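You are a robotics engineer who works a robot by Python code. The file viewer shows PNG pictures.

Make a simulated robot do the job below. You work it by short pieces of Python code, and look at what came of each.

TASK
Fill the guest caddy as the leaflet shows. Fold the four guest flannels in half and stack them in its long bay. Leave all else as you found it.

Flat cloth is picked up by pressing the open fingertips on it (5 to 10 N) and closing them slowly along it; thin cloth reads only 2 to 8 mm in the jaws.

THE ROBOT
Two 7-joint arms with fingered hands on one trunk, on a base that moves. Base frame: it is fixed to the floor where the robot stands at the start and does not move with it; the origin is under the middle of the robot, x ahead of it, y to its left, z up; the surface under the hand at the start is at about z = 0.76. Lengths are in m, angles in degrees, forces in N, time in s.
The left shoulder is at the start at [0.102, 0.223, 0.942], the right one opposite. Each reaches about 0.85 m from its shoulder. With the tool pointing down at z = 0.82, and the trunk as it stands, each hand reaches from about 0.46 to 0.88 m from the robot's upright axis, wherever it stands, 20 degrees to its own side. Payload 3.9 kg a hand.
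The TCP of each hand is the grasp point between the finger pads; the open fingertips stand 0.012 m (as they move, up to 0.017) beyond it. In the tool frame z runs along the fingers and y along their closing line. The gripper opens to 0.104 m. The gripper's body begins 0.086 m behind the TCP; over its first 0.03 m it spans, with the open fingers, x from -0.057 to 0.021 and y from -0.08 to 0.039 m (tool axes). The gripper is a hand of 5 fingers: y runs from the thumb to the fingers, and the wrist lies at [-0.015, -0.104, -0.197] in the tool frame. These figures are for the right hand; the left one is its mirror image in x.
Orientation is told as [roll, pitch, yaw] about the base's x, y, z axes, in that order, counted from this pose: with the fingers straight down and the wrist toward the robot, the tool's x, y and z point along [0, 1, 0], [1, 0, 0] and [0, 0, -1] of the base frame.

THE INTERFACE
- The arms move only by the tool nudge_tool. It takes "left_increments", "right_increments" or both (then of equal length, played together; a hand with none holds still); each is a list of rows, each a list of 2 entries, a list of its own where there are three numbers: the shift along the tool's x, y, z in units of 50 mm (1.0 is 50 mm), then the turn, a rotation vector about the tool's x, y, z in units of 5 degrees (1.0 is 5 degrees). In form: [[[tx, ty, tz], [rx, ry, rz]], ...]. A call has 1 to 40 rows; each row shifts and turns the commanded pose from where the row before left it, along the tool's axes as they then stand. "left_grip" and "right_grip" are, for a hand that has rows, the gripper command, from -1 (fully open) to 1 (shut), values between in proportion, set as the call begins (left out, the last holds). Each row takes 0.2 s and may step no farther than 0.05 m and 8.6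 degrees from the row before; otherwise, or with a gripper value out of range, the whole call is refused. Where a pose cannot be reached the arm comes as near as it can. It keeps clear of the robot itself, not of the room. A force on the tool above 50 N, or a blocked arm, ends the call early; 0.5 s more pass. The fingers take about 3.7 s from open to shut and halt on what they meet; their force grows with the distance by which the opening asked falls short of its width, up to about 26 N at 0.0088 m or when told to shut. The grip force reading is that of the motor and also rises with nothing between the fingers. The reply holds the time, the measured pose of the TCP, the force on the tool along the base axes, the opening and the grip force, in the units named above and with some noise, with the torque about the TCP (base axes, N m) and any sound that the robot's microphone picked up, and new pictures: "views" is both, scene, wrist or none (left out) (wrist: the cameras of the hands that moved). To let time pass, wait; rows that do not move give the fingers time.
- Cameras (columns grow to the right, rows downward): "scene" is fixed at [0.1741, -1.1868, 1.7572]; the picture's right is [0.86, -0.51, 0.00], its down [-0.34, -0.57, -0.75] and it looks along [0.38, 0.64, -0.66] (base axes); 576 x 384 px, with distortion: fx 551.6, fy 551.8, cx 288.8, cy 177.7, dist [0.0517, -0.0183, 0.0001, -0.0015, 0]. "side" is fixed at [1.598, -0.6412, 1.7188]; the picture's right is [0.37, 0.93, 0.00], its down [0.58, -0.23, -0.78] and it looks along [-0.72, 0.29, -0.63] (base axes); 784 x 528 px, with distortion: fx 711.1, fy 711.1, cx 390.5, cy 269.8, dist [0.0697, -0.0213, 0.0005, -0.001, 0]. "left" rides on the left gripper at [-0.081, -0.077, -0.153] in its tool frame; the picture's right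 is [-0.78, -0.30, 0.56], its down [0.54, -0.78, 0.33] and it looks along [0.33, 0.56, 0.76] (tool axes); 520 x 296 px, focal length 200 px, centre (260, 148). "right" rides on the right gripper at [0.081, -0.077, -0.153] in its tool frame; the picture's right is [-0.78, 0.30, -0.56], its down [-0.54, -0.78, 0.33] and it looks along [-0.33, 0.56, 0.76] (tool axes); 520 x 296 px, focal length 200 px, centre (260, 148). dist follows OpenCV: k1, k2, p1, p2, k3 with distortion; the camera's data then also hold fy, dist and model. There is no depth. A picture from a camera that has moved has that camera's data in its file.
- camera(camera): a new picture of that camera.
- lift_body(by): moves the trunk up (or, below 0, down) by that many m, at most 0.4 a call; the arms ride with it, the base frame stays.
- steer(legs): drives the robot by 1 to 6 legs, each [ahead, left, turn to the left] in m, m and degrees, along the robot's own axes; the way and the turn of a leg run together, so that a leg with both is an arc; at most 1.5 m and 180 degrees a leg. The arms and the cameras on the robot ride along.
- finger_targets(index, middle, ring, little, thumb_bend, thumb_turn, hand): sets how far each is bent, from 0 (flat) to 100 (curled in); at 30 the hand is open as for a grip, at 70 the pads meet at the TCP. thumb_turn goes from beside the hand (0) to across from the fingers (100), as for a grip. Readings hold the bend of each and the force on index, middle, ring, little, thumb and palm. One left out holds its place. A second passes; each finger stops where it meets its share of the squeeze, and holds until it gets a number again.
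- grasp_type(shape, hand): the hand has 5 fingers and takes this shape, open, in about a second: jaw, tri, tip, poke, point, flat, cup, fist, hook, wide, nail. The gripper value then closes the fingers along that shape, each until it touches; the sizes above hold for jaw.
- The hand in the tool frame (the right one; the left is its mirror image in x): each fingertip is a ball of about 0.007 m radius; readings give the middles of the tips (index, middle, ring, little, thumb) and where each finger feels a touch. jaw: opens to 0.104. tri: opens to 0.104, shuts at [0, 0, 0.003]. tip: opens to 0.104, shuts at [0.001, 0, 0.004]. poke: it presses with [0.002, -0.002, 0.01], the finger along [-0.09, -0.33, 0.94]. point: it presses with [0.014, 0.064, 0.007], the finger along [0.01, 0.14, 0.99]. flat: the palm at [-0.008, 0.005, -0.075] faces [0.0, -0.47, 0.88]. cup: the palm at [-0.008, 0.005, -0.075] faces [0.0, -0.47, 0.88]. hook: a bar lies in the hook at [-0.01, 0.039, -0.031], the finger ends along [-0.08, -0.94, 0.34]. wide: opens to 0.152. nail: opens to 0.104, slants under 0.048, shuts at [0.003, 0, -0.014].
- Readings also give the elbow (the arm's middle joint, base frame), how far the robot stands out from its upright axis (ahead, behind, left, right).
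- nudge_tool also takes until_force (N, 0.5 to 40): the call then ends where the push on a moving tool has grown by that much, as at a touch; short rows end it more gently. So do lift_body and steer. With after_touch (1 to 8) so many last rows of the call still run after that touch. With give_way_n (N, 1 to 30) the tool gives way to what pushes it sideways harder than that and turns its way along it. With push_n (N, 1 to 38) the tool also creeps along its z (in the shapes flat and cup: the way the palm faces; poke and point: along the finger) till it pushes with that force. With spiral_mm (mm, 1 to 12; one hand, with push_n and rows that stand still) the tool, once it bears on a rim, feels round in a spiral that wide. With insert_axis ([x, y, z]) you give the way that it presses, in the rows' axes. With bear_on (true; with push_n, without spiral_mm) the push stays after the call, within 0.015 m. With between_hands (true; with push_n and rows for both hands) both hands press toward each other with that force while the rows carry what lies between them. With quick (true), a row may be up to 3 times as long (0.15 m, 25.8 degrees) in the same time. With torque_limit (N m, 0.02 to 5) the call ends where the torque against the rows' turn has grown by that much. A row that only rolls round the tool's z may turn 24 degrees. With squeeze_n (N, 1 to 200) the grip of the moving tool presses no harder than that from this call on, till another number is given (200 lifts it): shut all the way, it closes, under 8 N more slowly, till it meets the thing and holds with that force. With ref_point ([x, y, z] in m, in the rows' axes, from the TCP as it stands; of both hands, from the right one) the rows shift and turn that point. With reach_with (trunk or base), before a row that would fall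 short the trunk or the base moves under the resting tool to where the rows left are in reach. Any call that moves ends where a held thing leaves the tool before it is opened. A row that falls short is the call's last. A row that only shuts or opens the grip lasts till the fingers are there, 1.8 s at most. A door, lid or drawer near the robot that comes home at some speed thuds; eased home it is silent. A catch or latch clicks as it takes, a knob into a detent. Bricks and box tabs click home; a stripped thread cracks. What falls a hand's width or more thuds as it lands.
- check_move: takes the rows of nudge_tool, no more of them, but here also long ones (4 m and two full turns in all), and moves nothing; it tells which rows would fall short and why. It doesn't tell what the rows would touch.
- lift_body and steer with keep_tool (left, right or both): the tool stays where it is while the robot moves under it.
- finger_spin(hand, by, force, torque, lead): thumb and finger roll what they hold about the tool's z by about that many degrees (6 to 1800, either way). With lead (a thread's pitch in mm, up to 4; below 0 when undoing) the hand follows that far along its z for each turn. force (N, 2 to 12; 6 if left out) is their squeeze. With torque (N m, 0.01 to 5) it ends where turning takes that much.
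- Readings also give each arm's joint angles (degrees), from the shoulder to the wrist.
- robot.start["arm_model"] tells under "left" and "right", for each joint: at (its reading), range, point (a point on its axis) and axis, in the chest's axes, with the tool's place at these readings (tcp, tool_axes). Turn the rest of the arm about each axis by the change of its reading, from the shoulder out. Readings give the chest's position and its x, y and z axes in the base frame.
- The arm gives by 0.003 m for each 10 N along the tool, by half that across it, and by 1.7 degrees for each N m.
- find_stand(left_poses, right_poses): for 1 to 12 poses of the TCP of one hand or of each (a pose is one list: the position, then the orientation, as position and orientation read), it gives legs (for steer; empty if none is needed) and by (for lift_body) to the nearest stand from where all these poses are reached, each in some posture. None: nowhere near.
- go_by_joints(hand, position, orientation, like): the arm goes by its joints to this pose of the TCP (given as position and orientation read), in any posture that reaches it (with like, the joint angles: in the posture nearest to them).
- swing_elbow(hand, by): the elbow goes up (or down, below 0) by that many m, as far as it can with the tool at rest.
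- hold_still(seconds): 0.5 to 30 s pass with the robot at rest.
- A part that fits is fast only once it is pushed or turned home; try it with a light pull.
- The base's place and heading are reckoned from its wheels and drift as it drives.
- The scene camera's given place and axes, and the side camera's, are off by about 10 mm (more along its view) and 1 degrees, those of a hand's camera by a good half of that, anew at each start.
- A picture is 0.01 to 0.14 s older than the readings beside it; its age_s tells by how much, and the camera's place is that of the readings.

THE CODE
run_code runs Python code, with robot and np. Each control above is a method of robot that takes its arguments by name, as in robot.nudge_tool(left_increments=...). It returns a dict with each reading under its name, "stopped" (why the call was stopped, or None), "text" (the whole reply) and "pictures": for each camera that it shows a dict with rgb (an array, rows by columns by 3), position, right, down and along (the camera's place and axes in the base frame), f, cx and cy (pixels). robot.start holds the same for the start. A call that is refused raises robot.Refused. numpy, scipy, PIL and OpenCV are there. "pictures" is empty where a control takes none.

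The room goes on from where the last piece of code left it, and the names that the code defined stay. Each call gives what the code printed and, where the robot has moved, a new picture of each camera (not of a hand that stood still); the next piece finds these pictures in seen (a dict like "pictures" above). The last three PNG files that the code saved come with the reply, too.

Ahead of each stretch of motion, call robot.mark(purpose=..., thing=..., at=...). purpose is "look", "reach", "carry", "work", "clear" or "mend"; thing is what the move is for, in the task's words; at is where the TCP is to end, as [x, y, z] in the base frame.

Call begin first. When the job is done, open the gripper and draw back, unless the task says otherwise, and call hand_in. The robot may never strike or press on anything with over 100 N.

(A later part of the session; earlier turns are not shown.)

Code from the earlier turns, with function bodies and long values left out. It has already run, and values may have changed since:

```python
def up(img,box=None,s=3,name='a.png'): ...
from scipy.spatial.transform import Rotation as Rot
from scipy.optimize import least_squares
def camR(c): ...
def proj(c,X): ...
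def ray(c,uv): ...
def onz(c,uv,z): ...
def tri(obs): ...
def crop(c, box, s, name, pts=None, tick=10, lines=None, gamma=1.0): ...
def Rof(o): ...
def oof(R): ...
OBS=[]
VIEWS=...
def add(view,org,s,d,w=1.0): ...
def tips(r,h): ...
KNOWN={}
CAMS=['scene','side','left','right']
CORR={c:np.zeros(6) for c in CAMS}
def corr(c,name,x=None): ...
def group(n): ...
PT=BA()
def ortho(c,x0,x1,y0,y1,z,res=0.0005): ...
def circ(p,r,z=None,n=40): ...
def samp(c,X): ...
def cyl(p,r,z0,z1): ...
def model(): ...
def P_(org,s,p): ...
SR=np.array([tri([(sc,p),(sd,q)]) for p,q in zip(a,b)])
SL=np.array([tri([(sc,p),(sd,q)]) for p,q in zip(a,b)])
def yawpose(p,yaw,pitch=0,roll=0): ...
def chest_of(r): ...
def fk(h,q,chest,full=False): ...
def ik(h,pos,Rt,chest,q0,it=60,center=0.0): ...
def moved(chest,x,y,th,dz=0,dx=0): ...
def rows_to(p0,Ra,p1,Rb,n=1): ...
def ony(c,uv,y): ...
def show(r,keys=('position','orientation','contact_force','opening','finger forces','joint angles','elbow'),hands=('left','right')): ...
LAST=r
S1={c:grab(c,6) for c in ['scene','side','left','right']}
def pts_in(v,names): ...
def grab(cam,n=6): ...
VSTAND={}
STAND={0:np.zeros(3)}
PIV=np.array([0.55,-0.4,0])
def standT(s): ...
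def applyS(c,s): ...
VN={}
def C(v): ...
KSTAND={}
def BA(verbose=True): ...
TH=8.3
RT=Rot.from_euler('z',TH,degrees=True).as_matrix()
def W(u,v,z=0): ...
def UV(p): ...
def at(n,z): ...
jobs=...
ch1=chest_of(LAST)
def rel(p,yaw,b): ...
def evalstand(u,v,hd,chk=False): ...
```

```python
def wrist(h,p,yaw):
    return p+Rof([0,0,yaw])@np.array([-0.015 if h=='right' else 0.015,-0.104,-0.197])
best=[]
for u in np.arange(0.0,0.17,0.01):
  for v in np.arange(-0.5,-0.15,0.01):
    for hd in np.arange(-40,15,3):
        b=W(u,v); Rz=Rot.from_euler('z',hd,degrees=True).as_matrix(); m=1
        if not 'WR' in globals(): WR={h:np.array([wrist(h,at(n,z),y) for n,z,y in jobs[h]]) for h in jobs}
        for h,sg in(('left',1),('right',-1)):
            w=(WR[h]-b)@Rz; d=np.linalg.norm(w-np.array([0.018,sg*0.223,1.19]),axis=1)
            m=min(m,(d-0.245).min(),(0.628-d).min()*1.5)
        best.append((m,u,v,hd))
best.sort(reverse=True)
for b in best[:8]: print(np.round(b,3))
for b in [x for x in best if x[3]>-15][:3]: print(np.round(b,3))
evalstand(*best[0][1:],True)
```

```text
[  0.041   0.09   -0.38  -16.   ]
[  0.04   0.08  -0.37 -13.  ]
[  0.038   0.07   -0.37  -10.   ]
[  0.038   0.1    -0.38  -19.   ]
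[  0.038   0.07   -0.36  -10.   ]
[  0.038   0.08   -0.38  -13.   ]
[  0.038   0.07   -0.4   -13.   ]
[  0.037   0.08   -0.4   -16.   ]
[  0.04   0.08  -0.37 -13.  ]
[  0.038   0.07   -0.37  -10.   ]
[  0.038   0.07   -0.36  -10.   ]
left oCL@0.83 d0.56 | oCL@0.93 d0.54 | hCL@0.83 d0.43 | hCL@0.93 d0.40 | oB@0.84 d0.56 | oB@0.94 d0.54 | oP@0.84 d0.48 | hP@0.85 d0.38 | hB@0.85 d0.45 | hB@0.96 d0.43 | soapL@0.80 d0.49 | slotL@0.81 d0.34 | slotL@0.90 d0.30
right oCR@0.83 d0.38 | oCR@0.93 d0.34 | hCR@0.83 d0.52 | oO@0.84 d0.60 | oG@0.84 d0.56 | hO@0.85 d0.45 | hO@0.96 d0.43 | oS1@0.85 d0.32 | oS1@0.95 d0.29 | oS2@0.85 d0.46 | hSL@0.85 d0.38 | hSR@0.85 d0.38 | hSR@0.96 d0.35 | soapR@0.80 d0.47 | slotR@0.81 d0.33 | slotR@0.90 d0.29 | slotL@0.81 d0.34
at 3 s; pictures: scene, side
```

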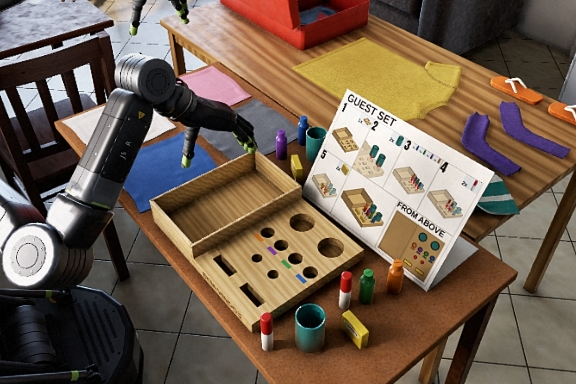

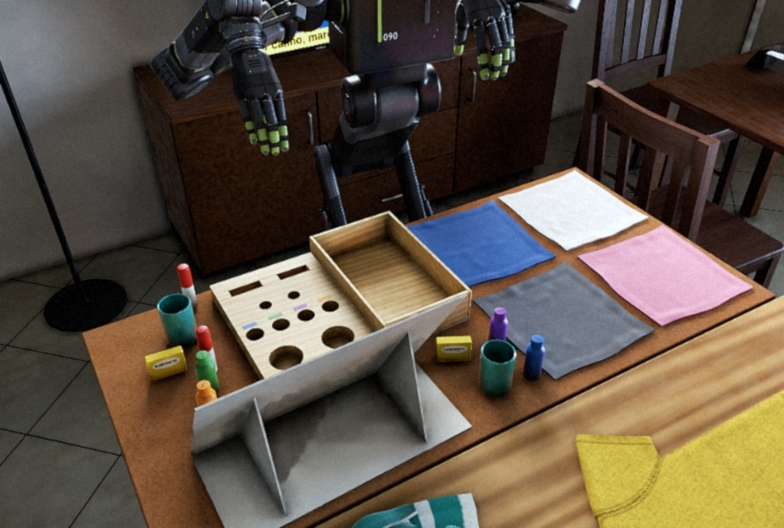

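```python
robot.mark(purpose='reach',thing='cups',at=[0.525,-0.652,0.835])
r=robot.steer(legs=[[0.172,-0.346,-12.2]]); LAST=r
show(r)
S2={c:grab(c,4) for c in CAMS}
STAND[1]=np.zeros(3)
for c in CAMS: VIEWS[c+'2']=(c,S2[c]); VSTAND[c+'2']=1
def marks(v,pref='hbcots'): 
    c=C(v); return [proj(c,PT[n])[0] for n in PT if n[0] in pref and (PT[n]-c['position'])@c['along']>0.02]
crop(C('left2'),(0,0,520,296),2.8,'a.png',pts=marks('left2'),tick=20)
crop(C('right2'),(0,0,520,296),2.8,'b.png',pts=marks('right2'),tick=20)
```

```text
t 6.6 stopped None base [0.1309, -0.3606, -12.0] chest [0.1102, -0.3604, 1.1902]
  left position [0.6107, -0.5152, 1.2111]; orientation [0.0, 0.0, -11.9]; contact_force [-0.2, 0.2, -0.3]; opening 0.1036; finger forces [0.1, 0.0, 0.0, 0.1, 0.1, 0.0]; joint angles [103.6, 4.0, -64.2, 80.8, 60.2, -107.0, 66.5]; elbow [0.508, -0.208, 1.266]
  right position [0.4928, -0.8664, 1.1212]; orientation [0.0, 0.0, -11.9]; contact_force [0.3, -0.1, 0.1]; opening 0.1036; finger forces [0.0, 0.0, 0.1, 0.0, 0.0, 0.0]; joint angles [55.5, 66.7, -17.4, 105.3, 68.5, -96.5, 20.9]; elbow [0.159, -0.901, 1.125]
at 7 s; pictures: scene, right, left, side, a.png, b.png
```

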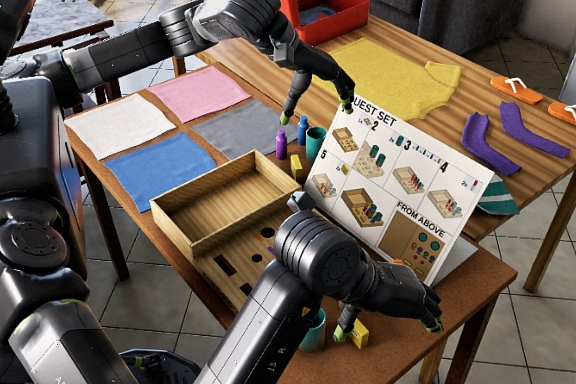

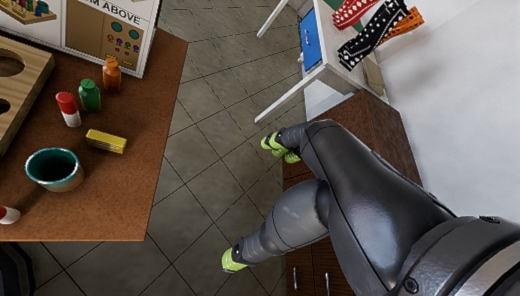

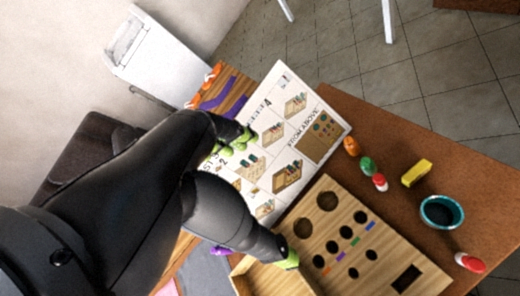

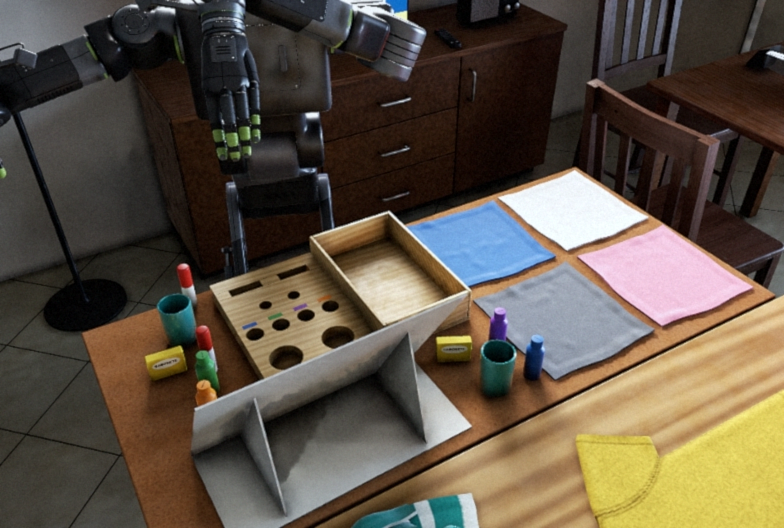

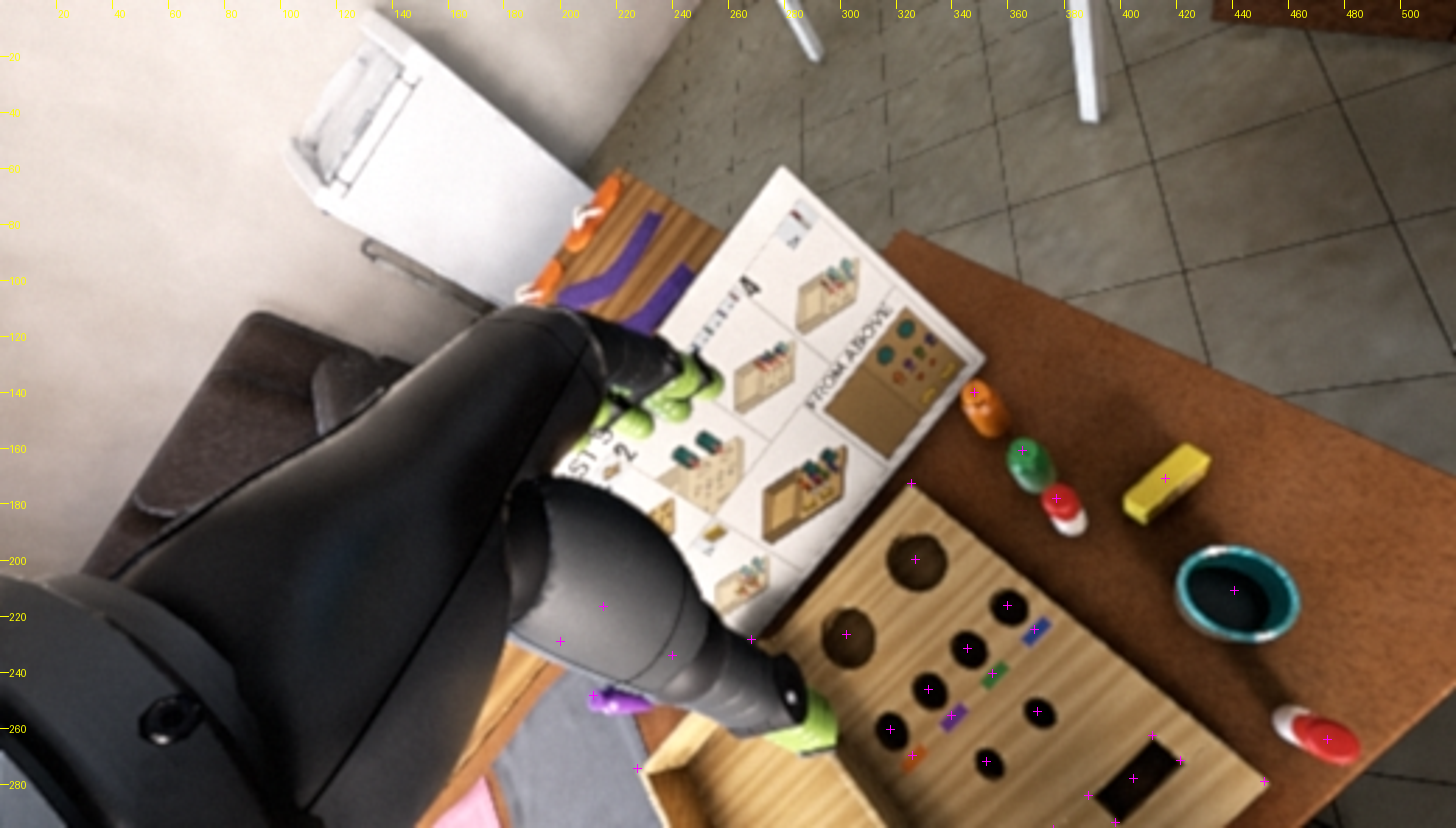

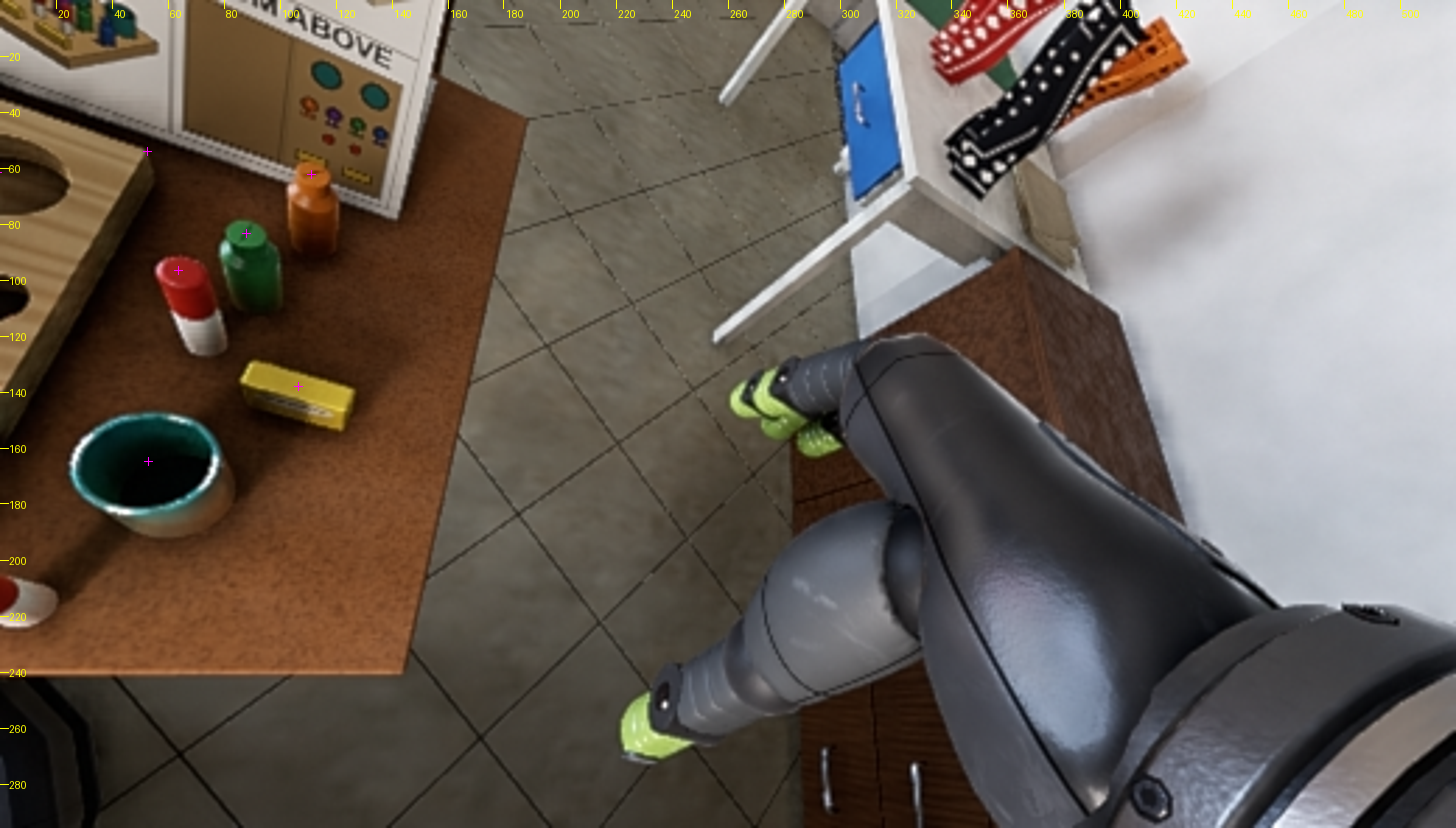

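```python
crop(C('left2'),(270,120,500,296),6,'a.png',tick=20)
crop(C('right2'),(0,30,200,250),6,'b.png',tick=20)
```

```text
at 7 s; pictures: a.png, b.png
```

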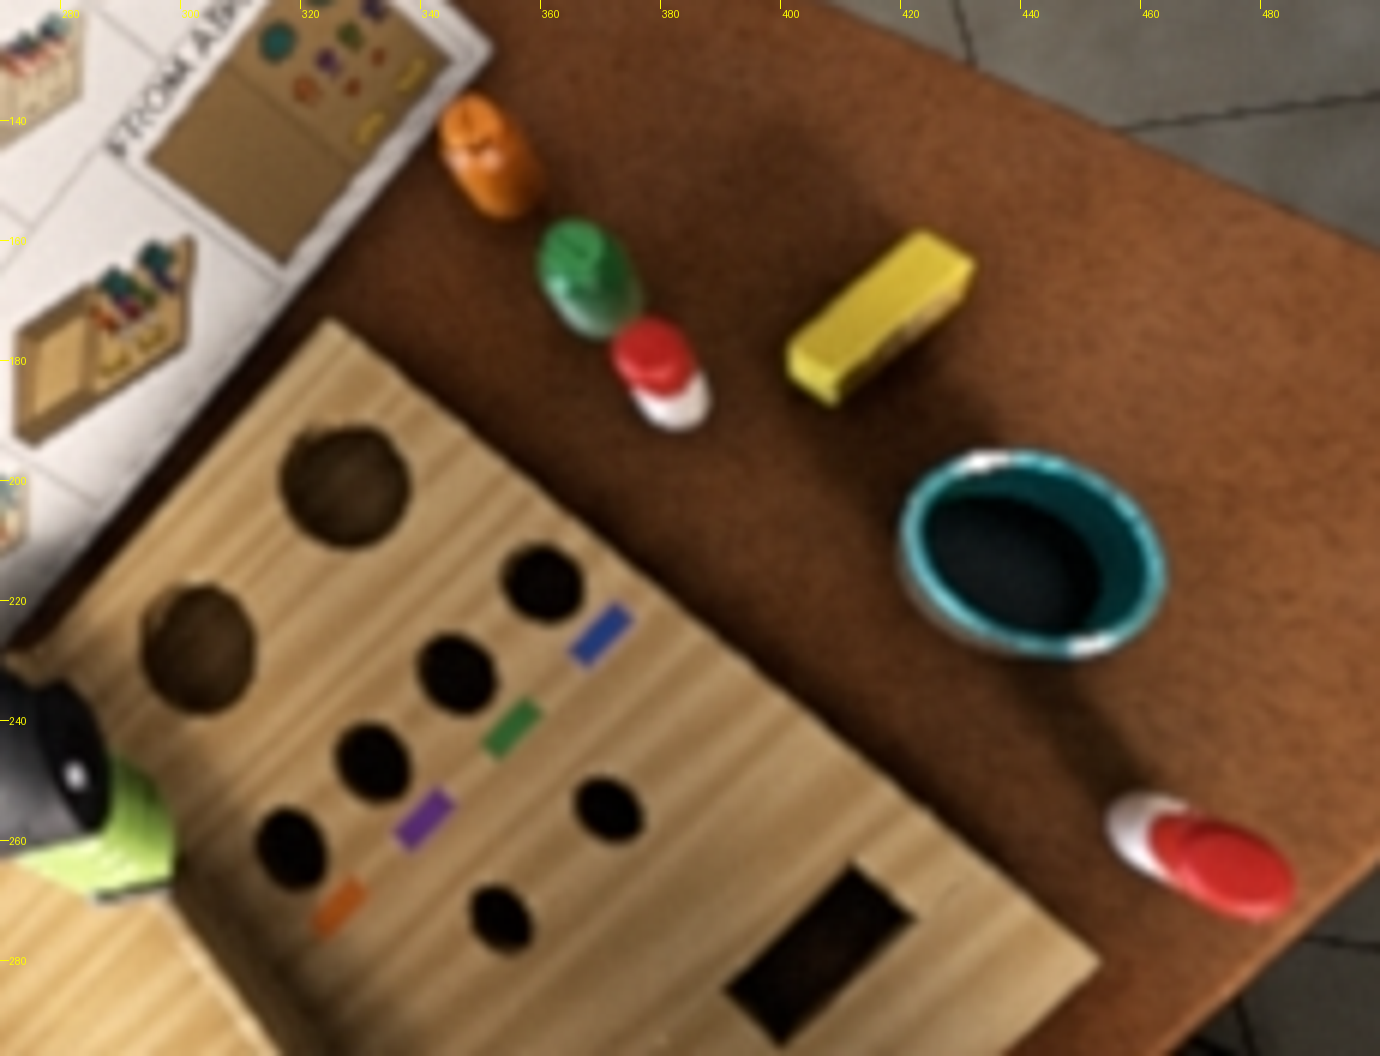

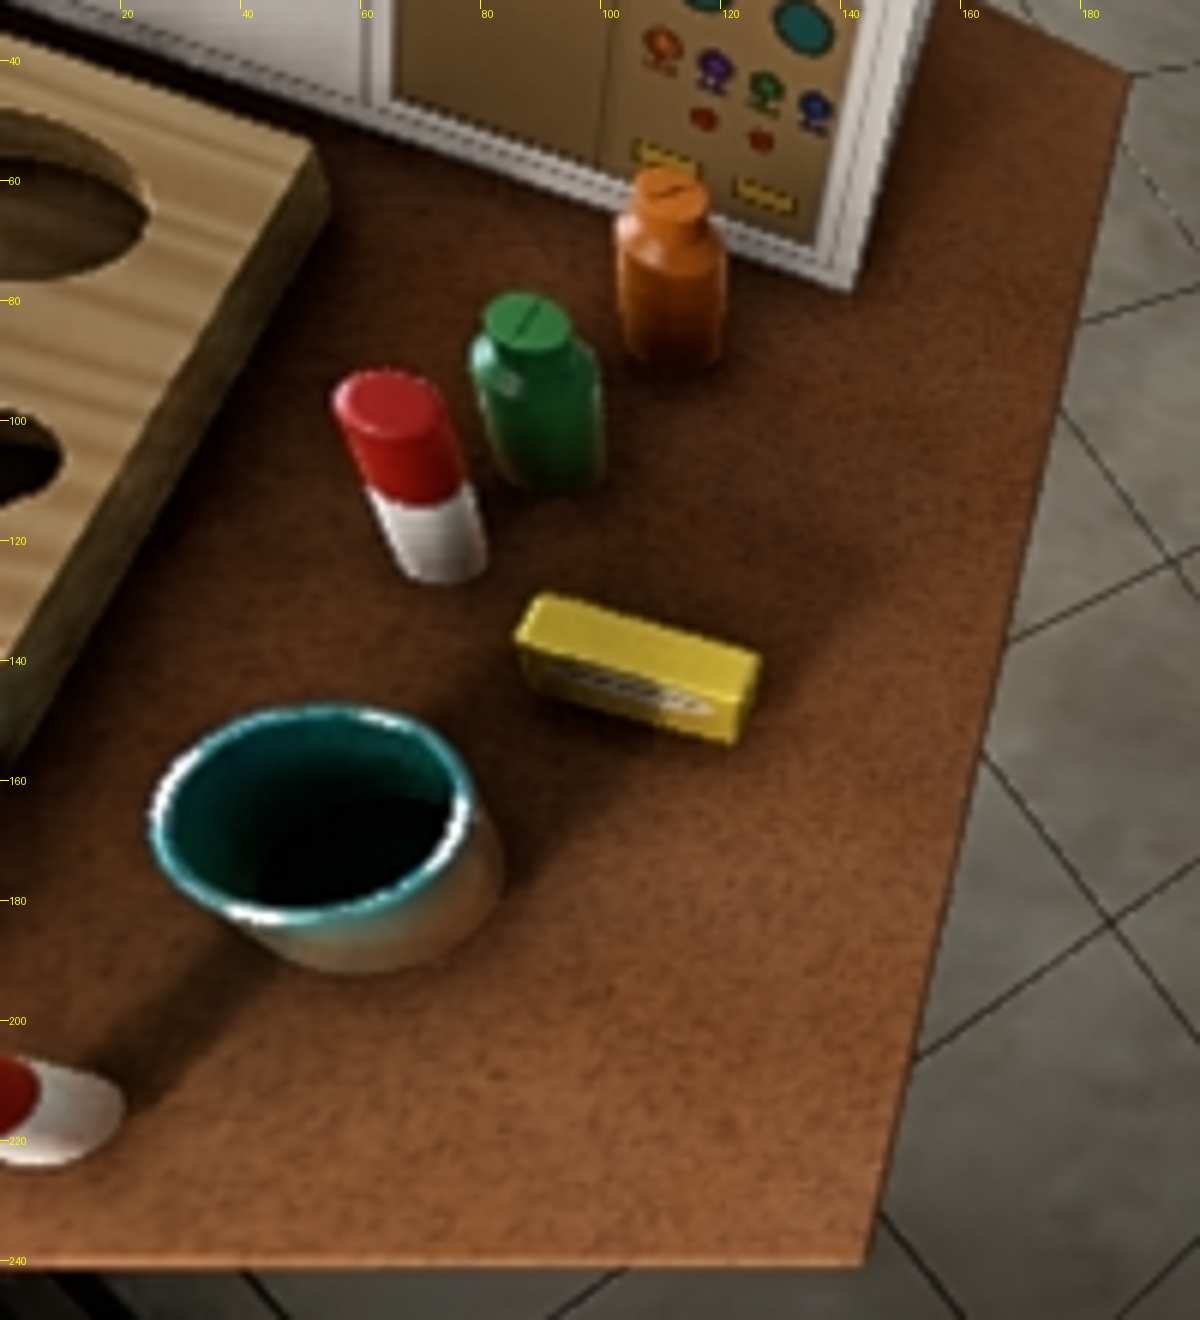

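```python
add('left2',(270,120),6,dict(hCR=(345,486),hCL=(198,649),hB=(542,583),hG=(457,674),hP=(373,763),hO=(291,849),hSR=(609,809),hSL=(502,918),tB=(601,635),tG=(512,728),tP=(425,820),tO=(339,909),
  sRfr=(853,861),sRnr=(918,918),sRnl=(781,1048),sRfl=(722,989),cnr=(1103,963),cfr=(328,316),oCR=(1033,554),oG=(571,248),oO=(470,121),oS2=(650,351),oS1=(1241,876),
  qRfr=(922,229),qRnr=(976,263),qRnl=(832,377),qRfl=(785,344)))
add('right2',(0,30),6,dict(cfr=(312,142),oO=(671,192),oG=(528,319),oS2=(388,402),oCR=(313,815),qRfl=(541,592),qRfr=(763,655),qRnr=(742,706),qRnl=(513,640)))
add('scene0',(240,245),7,dict(qRnl=(713,485),qRfl=(762,453),qRfr=(903,606),qRnr=(853,641)))
add('side0',(130,250),7,dict(qRnl=(358,668),qRfl=(371,706),qRfr=(113,786),qRnr=(103,745)))
add('scene0',(160,130),5,dict(qLnl=(651,126),qLfl=(687,122),qLfr=(714,192),qLnr=(679,198)))
add('side0',(420,290),8,dict(qLnl=(403,365),qLfl=(416,421),qLfr=(131,431),qLnr=(129,373)))
add('right1',(90,0),5,dict(qLnl=(299,284),qLfl=(333,274),qLfr=(413,368),qLnr=(381,382)))
RAD={'hCL':.031,'hCR':.031,'oCL':.03,'oCR':.03,'hB':.0165,'hG':.0165,'hP':.0165,'hO':.0165,'hSL':.012,'hSR':.012}
DONE=set()
def debias():
    for i,(v,k,uv,w) in enumerate(OBS):
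        if k in RAD and (v,k) not in DONE:
            c=C(v); e=proj(c,circ(PT[k],RAD[k],n=200)); b=(e.max(0)+e.min(0))/2-proj(c,PT[k])[0]
            OBS[i]=(v,k,uv-b,w); DONE.add((v,k))
debias()
BA()
for k,v in PT.items():
    if k[0] in 'hoq': print(k,v)
def told(p,s=None):
    Rz,t=standT(STAND[CUR if s is None else s]); return Rz.T@(np.array(p)-t)
def true(p,s=None):
    Rz,t=standT(STAND[CUR if s is None else s]); return Rz@np.array(p)+t
CUR=1
print(told(PT['oCL'])-PT['oCL'],told(PT['oCR'])-PT['oCR'])
```

```text
scene [-6.5 -5.1  2.2] [-0.32  0.3  -0.13]
side [ 2.6  2.4 -1.4] [-0.25  0.61 -0.01]
left [-3.2 -2.7  3.3] [0.3  0.38 0.01]
right [ 3.3 -7.5 -4.7] [-0.14 -0.27  0.23]
z [0.7958 0.8365 0.7663] stands {0: array([0., 0., 0.]), 1: array([ 0.0033,  0.0011, -0.0069])}
left0 [-0.1 -0.1 -0.1] [-0.02 -0.02  0.02]
right0 [ 0.3 -0.2  0.3] [-0.02 -0.07  0.01]
left1 [-0.1  0.2  0. ] [ 0.03  0.07 -0.05]
right1 [-0.   0.1 -0.5] [ 0.    0.03 -0.01]
left2 [ 0.2 -0.1  0.1] [-0.   -0.02  0.02]
right2 [-0.3  0.   0.1] [0.02 0.02 0.  ]
rms 0.5034497483769079
[('left0', 'kl4', [-1.3, -4.0]), ('scene0', 'oS1', [-1.0, 0.0]), ('scene0', 'kr4', [0.1, 1.1]), ('right0', 'cfr', [-0.4, -1.2]), ('right0', 'kr4', [0.4, -1.4]), ('right0', 'kr0', [-1.7, 1.4]), ('left2', 'qRnl', [0.1, 1.0]), ('right1', 'sLnr', [-0.9, 0.2]), ('left1', 'fPnr', [-0.2, -1.2]), ('scene1', 'bnr', [-0.2, 1.8]), ('side0', 'kr3', [0.9, 0.7])]
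hB [ 0.606  -0.5263  0.7958]
hCL [ 0.6711 -0.3855  0.7957]
hCR [ 0.686  -0.4881  0.7957]
hG [ 0.5983 -0.4748  0.7958]
hO [ 0.5832 -0.3721  0.7958]
hP [ 0.5907 -0.4234  0.7958]
hSL [ 0.5239 -0.4293  0.7958]
hSR [ 0.5327 -0.4885  0.7958]
oB [ 0.8613 -0.0819  0.8537]
oCL [ 0.86   -0.1559  0.8478]
oCR [ 0.5252 -0.6517  0.8467]
oG [ 0.684  -0.6271  0.8531]
oO [ 0.7525 -0.6372  0.8527]
oP [ 0.7751 -0.1066  0.8542]
oS1 [ 0.4438 -0.6201  0.8652]
oS2 [ 0.6344 -0.6167  0.8656]
qLfl [ 0.7892 -0.1686  0.8092]
qLfr [ 0.7691 -0.2287  0.8102]
qLnl [ 0.7709 -0.1621  0.8085]
qLnr [ 0.7506 -0.2214  0.8089]
qRfl [ 0.6164 -0.6571  0.8103]
qRfr [ 0.6203 -0.7202  0.8105]
qRnl [ 0.5986 -0.6578  0.8084]
qRnr [ 0.6016 -0.7215  0.8083]
[-0.0049  0.001   0.    ] [-0.0015 -0.0013  0.    ]
at 7 s; pictures: none, as the robot has not moved
```

```python
from scipy.spatial.transform import Slerp
def pose(h,r=None):
    r=r or LAST
    return np.array(r[h+'_position'],float),Rof(r[h+'_orientation'])
def tpose(h,r=None):
    p,R=pose(h,r); Rz,t=standT(STAND[CUR]); return Rz@p+t,Rz@R
def asR(o): 
    if np.ndim(o)==0: return Rof([0,0,o])
    return np.array(o) if np.ndim(o)==2 else Rof(o)
def dense(p0,Ra,wps,rad=0.04):
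    # wps: (pos,orient) in true frame; corners rounded
    Ps=[np.array(p0,float)]+[np.array(w[0],float) for w in wps]; Rs=[Ra]+[asR(w[1]) for w in wps]
    n=len(Ps); L=[max(np.linalg.norm(Ps[i+1]-Ps[i]),0.3*Rot.from_matrix(Rs[i].T@Rs[i+1]).magnitude(),1e-5) for i in range(n-1)]
    S=np.r_[0,np.cumsum(L)]; sl=Slerp(S,Rot.from_matrix(Rs))
    ss=np.linspace(0,S[-1],400); lin=lambda s:np.array([np.interp(s,S,np.array(Ps)[:,k]) for k in range(3)]).T
    X=lin(ss)
    for i in range(1,n-1):
        rr=wps[i-1][2] if len(wps[i-1])>2 else rad
        a=min(rr,L[i-1]*0.5); b=min(rr,L[i]*0.5)
        if a<1e-4 or b<1e-4: continue
        m=(ss>S[i]-a)&(ss<S[i]+b); t=np.where(ss[m]<S[i],0.5*(ss[m]-S[i]+a)/a,0.5+0.5*(ss[m]-S[i])/b)[:,None]
        X[m]=(1-t)**2*lin(S[i]-a)+2*t*(1-t)*Ps[i]+t*t*lin(S[i]+b)
    return X,sl(np.clip(ss,0,S[-1]))
def timed(X,Rs,v=0.04,vend=0.008,acc=0.012,n=None):
    ds=np.maximum(np.linalg.norm(np.diff(X,axis=0),axis=1),(Rs[:-1].inv()*Rs[1:]).magnitude()*0.045/np.radians(8))
    s=np.r_[0,np.cumsum(ds)]; sm=(s[1:]+s[:-1])/2
    vv=np.minimum(v,np.minimum(np.sqrt(0.01**2+2*acc*sm),np.sqrt(vend**2+acc*(s[-1]-sm))))
    t=np.r_[0,np.cumsum(ds/vv)]+np.arange(len(s))*1e-9; N=max(1,int(np.ceil(t[-1]))) if n is None else n
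    k=np.interp(np.linspace(0,t[-1],N+1)[1:],t,np.arange(len(s)))
    sl=Slerp(np.arange(len(s)),Rs)
    return [(np.array([np.interp(kk,np.arange(len(s)),X[:,j]) for j in range(3)]),sl(min(kk,len(s)-1)).as_matrix()) for kk in k]
def plan(h,wps,start=None,rad=0.04,**k):
    p,R=start or tpose(h); return timed(*dense(p,R,wps,rad),**k)
def torows(h,path,start=None):
    p,R=start or tpose(h); rows=[]
    for q,Q in path:
        rows.append([[float(x) for x in R.T@(q-p)/0.05],[float(x) for x in np.degrees(Rot.from_matrix(R.T@Q).as_rotvec())/5]]); p,R=q,Q
    return rows
Z=[[0,0,0],[0,0,0]]
def gcmd(w): return float(np.clip(1-2*w/0.104,-1,1))
def run(paths,grip={},pad=0,quiet=False,**k):
    global LAST
    rows={h:torows(h,p) for h,p in paths.items()}; n=max(len(r) for r in rows.values())+pad
    a={h+'_increments':r+[Z]*(n-len(r)) for h,r in rows.items()}
    for h,w in grip.items(): a[h+'_grip']=gcmd(w)
    r=robot.nudge_tool(**a,**k); LAST=r
    if not quiet:
        print('rows',n,'t',r['clock'],'stopped:',r['stopped'],[l for l in r['text'].split('\n') if not l.split(':')[0] in r])
        for h in paths:
            p,R=tpose(h); e=(p-paths[h][-1][0])*1000 if len(paths[h]) else None
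            print(' ',h,p,np.round(oof(R),1),'err',None if e is None else np.round(e,1),'F',r[h+'_contact_force'],'T',r[h+'_torque'],'open',r[h+'_opening'],'ff',r[h+'_finger forces'],'q',r[h+'_joint angles'])
    return r
def reach(paths):
    rows={h:torows(h,p) for h,p in paths.items()}; n=max(len(r) for r in rows.values())
    t=robot.check_move(**{h+'_increments':r+[Z]*(n-len(r)) for h,r in rows.items()})['text']
    print('n',n,[l for l in t.split('\n') if 'fingertips' not in l])
robot.mark(purpose='reach',thing='cups',at=[0.86,-0.156,0.832])
for h in ['left','right']:
    r=robot.grasp_type(shape='tri',hand=h); LAST=r
    print(h,r[h+'_fingertips'],r[h+'_bend'],r[h+'_opening'])
```

```text
left [[-0.0074, 0.0585, 0.003], [0.0095, 0.0593, 0.0035], [0.0261, -0.0076, -0.0514], [0.0372, -0.0092, -0.0557], [-0.0007, -0.0591, 0.0014]] [31.0, 30.0, 93.0, 93.0, 30.0, 97.0] 0.102
right [[0.0086, 0.058, 0.0029], [-0.009, 0.0587, 0.0036], [-0.026, -0.008, -0.0499], [-0.0373, -0.0087, -0.0563], [-0.0006, -0.0594, 0.0021]] [31.0, 30.0, 92.0, 93.0, 30.0, 97.0] 0.102
at 8 s; pictures: scene, side
```

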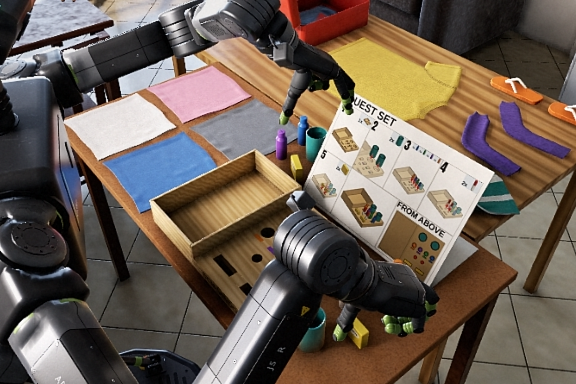

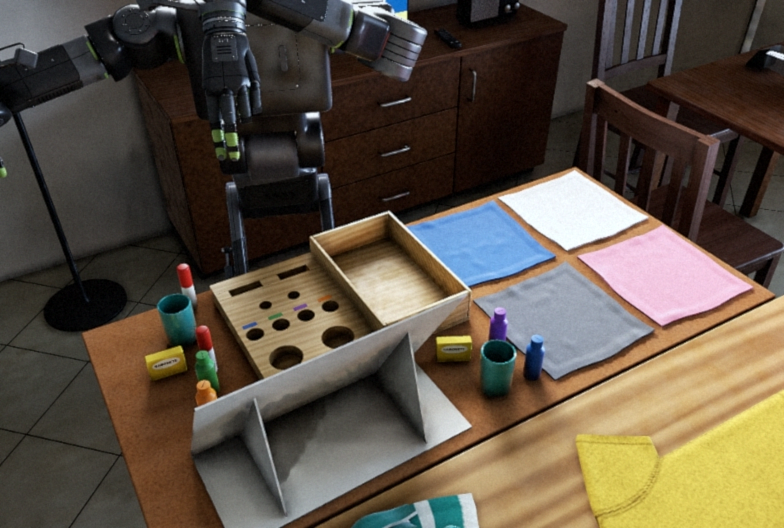

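```python
def hand_spheres(h,w,shape='tri'):
    y=w/2+0.007; S=[]
    def seg(a,b,r0,r1,n=5):
        for t in np.linspace(0,1,n): S.append(np.r_[np.array(a)*(1-t)+np.array(b)*t,r0*(1-t)+r1*t])
    zt=0.003+0.006*np.sin(np.pi*min(w,0.104)/0.104)
    seg((0,-y,zt),(0,-(0.03+0.45*y),-0.03),0.008,0.011); seg((0,-(0.03+0.45*y),-0.03),(0,-0.04,-0.09),0.011,0.014)
    xs=[(0.009,0),(-0.009,0)]+([] if shape=='tri' else [(-0.028,-0.004),(-0.043,-0.018)])
    for x,dz in xs:
        seg((x,y,zt+dz),(x,0.03+0.55*y,-0.035+dz/2),0.008,0.01); seg((x,0.03+0.55*y,-0.035+dz/2),(x,0.025,-0.08),0.01,0.012)
    if shape=='tri':
        for x in(-0.028,-0.042): seg((x,-0.008,-0.05),(x,0.012,-0.033),0.008,0.009,3); seg((x,0.012,-0.033),(x,0.025,-0.075),0.009,0.011,3)
    for x in (0,-0.035): seg((x,0.015,-0.09),(x*0.5-0.008,-0.07,-0.155),0.022,0.034)
    S.append([-0.015,-0.104,-0.197,0.06]); S.append([0.081,-0.077,-0.153,0.025])
    S=np.array(S)
    if h=='left': S[:,0]*=-1
    return S
ITEM={n:dict(p=PT[n][:2].copy(),r=r,top=PT[n][2]) for n,r in [('oCL',.03),('oCR',.03),('oB',.0155),('oG',.0155),('oO',.0155),('oP',.0155),('oS1',.0115),('oS2',.0115)]}
for k in 'LR':
    Q=np.array([PT['q'+k+c] for c in ['nl','fl','fr','nr']]); d=(Q[0]+Q[1]-Q[2]-Q[3]); ITEM['soap'+k]=dict(p=Q.mean(0)[:2],yaw=np.degrees(np.arctan2(d[1],d[0]))-90,top=0.809)
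print(ITEM['soapL'],ITEM['soapR'])
def boxd(X,c,half,R):
    q=np.abs((X-c)@R)-half; return np.linalg.norm(np.maximum(q,0),axis=1)+np.minimum(q.max(1),0)
LB=np.array([[0.8136,-0.6795,0.762],[0.7376,-0.2743,0.762],[0.8872,-0.2386,1.0255],[0.9587,-0.655,1.0263]])
e1=(LB[1]+LB[2]-LB[0]-LB[3]); e1/=np.linalg.norm(e1); e2=LB[2]+LB[3]-LB[0]-LB[1]; e2-=e1*(e1@e2); e2/=np.linalg.norm(e2); RL=np.c_[e1,e2,np.cross(e1,e2)]
BU0,BU1=UV(PT['bnl'])[0],UV(PT['bfl'])[0]; BV0,BV1=UV(PT['bnr'])[1],UV(PT['bnl'])[1]; print('bay outer',BU0,BU1,BV0,BV1,[UV(PT[k]) for k in ['bnl','bfl','bfr','bnr']])
def obst(X,skip=()):
    D={'leaflet':boxd(X,LB.mean(0),np.array([0.212,0.153,0.003]),RL),'table':X[:,2]-0.762}
    def bx(n,u0,u1,v0,v1,z): D[n]=boxd(X,W((u0+u1)/2,(v0+v1)/2,z/2),np.array([(u1-u0)/2,(v1-v0)/2,z/2]),RT)
    bx('deck',BU0,BU1,UV(PT['cnr'])[1],BV0,0.7958); bx('wallR',BU0,BU1,BV0,BV0+.006,.8365); bx('wallL',BU0,BU1,BV1-.006,BV1,.8365); bx('wallN',BU0,BU0+.006,BV0,BV1,.8365); bx('wallF',BU1-.006,BU1,BV0,BV1,.8365)
    for n,o in ITEM.items():
        if 'r' in o:
            a=np.linalg.norm(X[:,:2]-o['p'],axis=1)-o['r']; b=X[:,2]-o['top']; D[n]=np.hypot(np.maximum(a,0),np.maximum(b,0))+np.minimum(np.maximum(a,b),0)
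        else: D[n]=boxd(X,np.r_[o['p'],o['top']-0.03],np.array([.0095,.032,.03]),Rot.from_euler('z',o['yaw'],degrees=True).as_matrix())
    return {k:v for k,v in D.items() if k not in skip}
def clear(h,path,w,skip=(),held=None,shape='tri',lim=0.025):
    S=hand_spheres(h,w,shape)
    m={}
    full=[]
    for (a,A),(b,B) in zip(path[:-1],path[1:]): full+=[(a,A),((a*2+b)/3,A),((a+2*b)/3,B)]
    for i,(p,R) in enumerate(full+[path[-1]]):
        for k,d in obst(p+S[:,:3]@R.T,skip).items(): m[k]=min(m.get(k,(9,0)),((d-S[:,3]).min(),i//3))
        if held:
            r,zb=held; a=np.linspace(0,2*np.pi,12,endpoint=False); X=np.vstack([np.c_[r*np.cos(a),r*np.sin(a),np.full(12,z)] for z in (zb,zb/2,0)])
            for k,d in obst(p+X@R.T,tuple(skip)+('table',)).items(): m['held-'+k]=min(m.get('held-'+k,(9,0)),(d.min(),i//3))
    print(h,'clear',{k:(round(float(v[0])*1000),v[1]) for k,v in m.items() if v[0]<lim},'of',len(path))
def I(n,z): return np.r_[ITEM[n]['p'],z]
pl=plan('left',[([0.73,-0.2,1.06],-8,0.12),(I('oCL',0.895),-5)])
pr=plan('right',[(I('oCR',0.97)+[0,-0.03,0],15,0.1),(I('oCR',0.895),20)],n=len(pl))
clear('left',pl,0.104); clear('right',pr,0.104); reach({'left':pl,'right':pr})
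clear('left',[(I('oCL',0.832),asR(-5))],0.085); clear('right',[(I('oCR',0.832),asR(20))],0.085)
```

```text
{'p': array([ 0.77  , -0.1952]), 'yaw': np.float64(-18.7002678565336), 'top': 0.809} {'p': array([ 0.6092, -0.6891]), 'yaw': np.float64(3.120100298431794), 'top': 0.809}
bay outer 0.3433215775282822 0.6618312920500576 -0.41093697306483845 -0.21717263029711095 [array([ 0.3433, -0.2172,  0.8365]), array([ 0.6618, -0.2162,  0.8365]), array([ 0.6618, -0.4095,  0.8365]), array([ 0.3441, -0.4109,  0.8365])]
left clear {} of 18
right clear {} of 18
n 18 ['every row is in reach']
left clear {'oCL': (8, 0), 'oB': (15, 0), 'soapL': (24, 0)} of 1
right clear {'oCR': (9, 0), 'soapR': (24, 0)} of 1
at 8 s; pictures: scene, side
```

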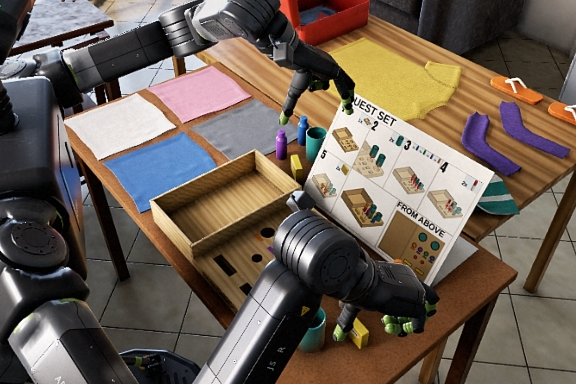

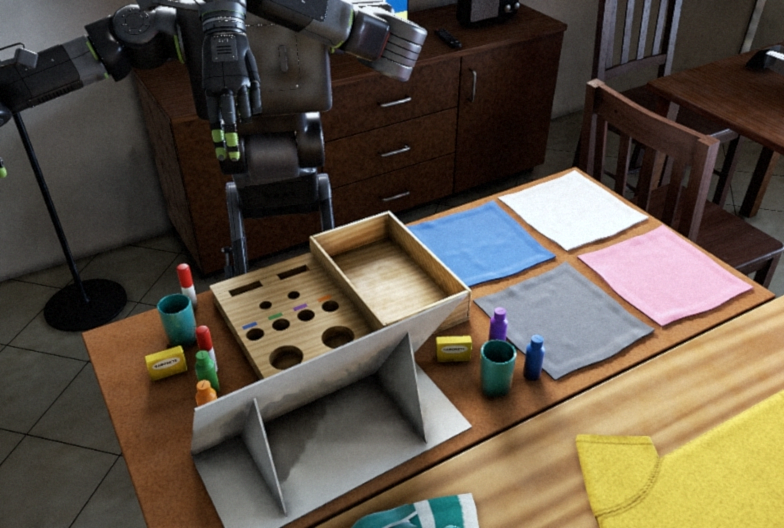

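```python
robot.mark(purpose='reach',thing='cups',at=[0.86,-0.156,0.832])
run({'left':pl,'right':pr},grip={'left':0.084,'right':0.084})
NV=[2]
def snap(cams=CAMS,n=4):
    NV[0]+=1; out={}
    for c in cams:
        v=c+str(NV[0]); VIEWS[v]=(c,grab(c,n)); VSTAND[v]=CUR; out[c]=v
    print(out); return out
def boxlines(p,yaw,z0,z1,a=0.0095,b=0.0315):
    R=Rot.from_euler('z',yaw,degrees=True).as_matrix()[:2,:2]; Q=np.array([[-a,-b],[a,-b],[a,b],[-a,b],[-a,-b]])@R.T+p
    return [np.c_[Q,np.full(5,z)] for z in (z0,z1)]
HOLES=['hCL','hCR','hB','hG','hP','hO','hSL','hSR']
def wire():
    L=[circ(PT[h],RAD[h]) for h in HOLES]+[np.array([PT['s'+k+c] for c in ['nl','fl','fr','nr','nl']]) for k in 'LR']
    for n,o in ITEM.items():
        p=np.r_[o['p'],o['top']]
        if n[:2]=='oC': L+=[circ(p,.03),circ(p,.03,o['top']-.085)]
        elif n[:2]=='oS': L+=[circ(p,.0115),circ(p,.011,o['top']-.103)]
        elif 'r' in o: L+=[circ(p,.01),circ(p,.0155,o['top']-.091)]
        else: L+=boxlines(o['p'],o['yaw'],o['top']-.047,o['top'])
    return L
def over(v,box,s,name,extra=[],w=True,**k):
    c=C(v); L=[l for l in (wire() if w else [])+list(extra) if ((l-c['position'])@c['along']).min()>0.03]
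    return crop(c,box,s,name,lines=[proj(c,l) for l in L],tick=20,**k)
V=snap()
over(V['left'],(160,60,460,296),4.5,'a.png'); over(V['right'],(60,60,360,296),4.5,'b.png')
```

```text
rows 18 t 13.2 stopped: None []
  left [ 0.8596 -0.1551  0.8968] [-0.1 -0.2 -5.1] err [-0.4  0.8  1.8] F [-0.2, 0.1, -0.2] T [-0.02, -0.05, 0.0] open 0.085 ff [0.0, 0.0, 0.0, 0.0, 0.1, 0.0] q [75.2, 42.1, -76.9, 60.9, 59.7, -52.7, 32.1]
  right [ 0.5248 -0.6511  0.8966] [-0.4  0.1 20. ] err [-0.3  0.6  1.6] F [-0.1, 0.1, 0.0] T [-0.01, -0.02, -0.01] open 0.0836 ff [0.0, 0.0, 0.1, 0.1, 0.0, 0.0] q [32.6, 49.6, -33.9, 118.0, 52.2, -72.5, 13.1]
{'scene': 'scene3', 'side': 'side3', 'left': 'left3', 'right': 'right3'}
at 13 s; pictures: scene, right, left, side, a.png, b.png
```

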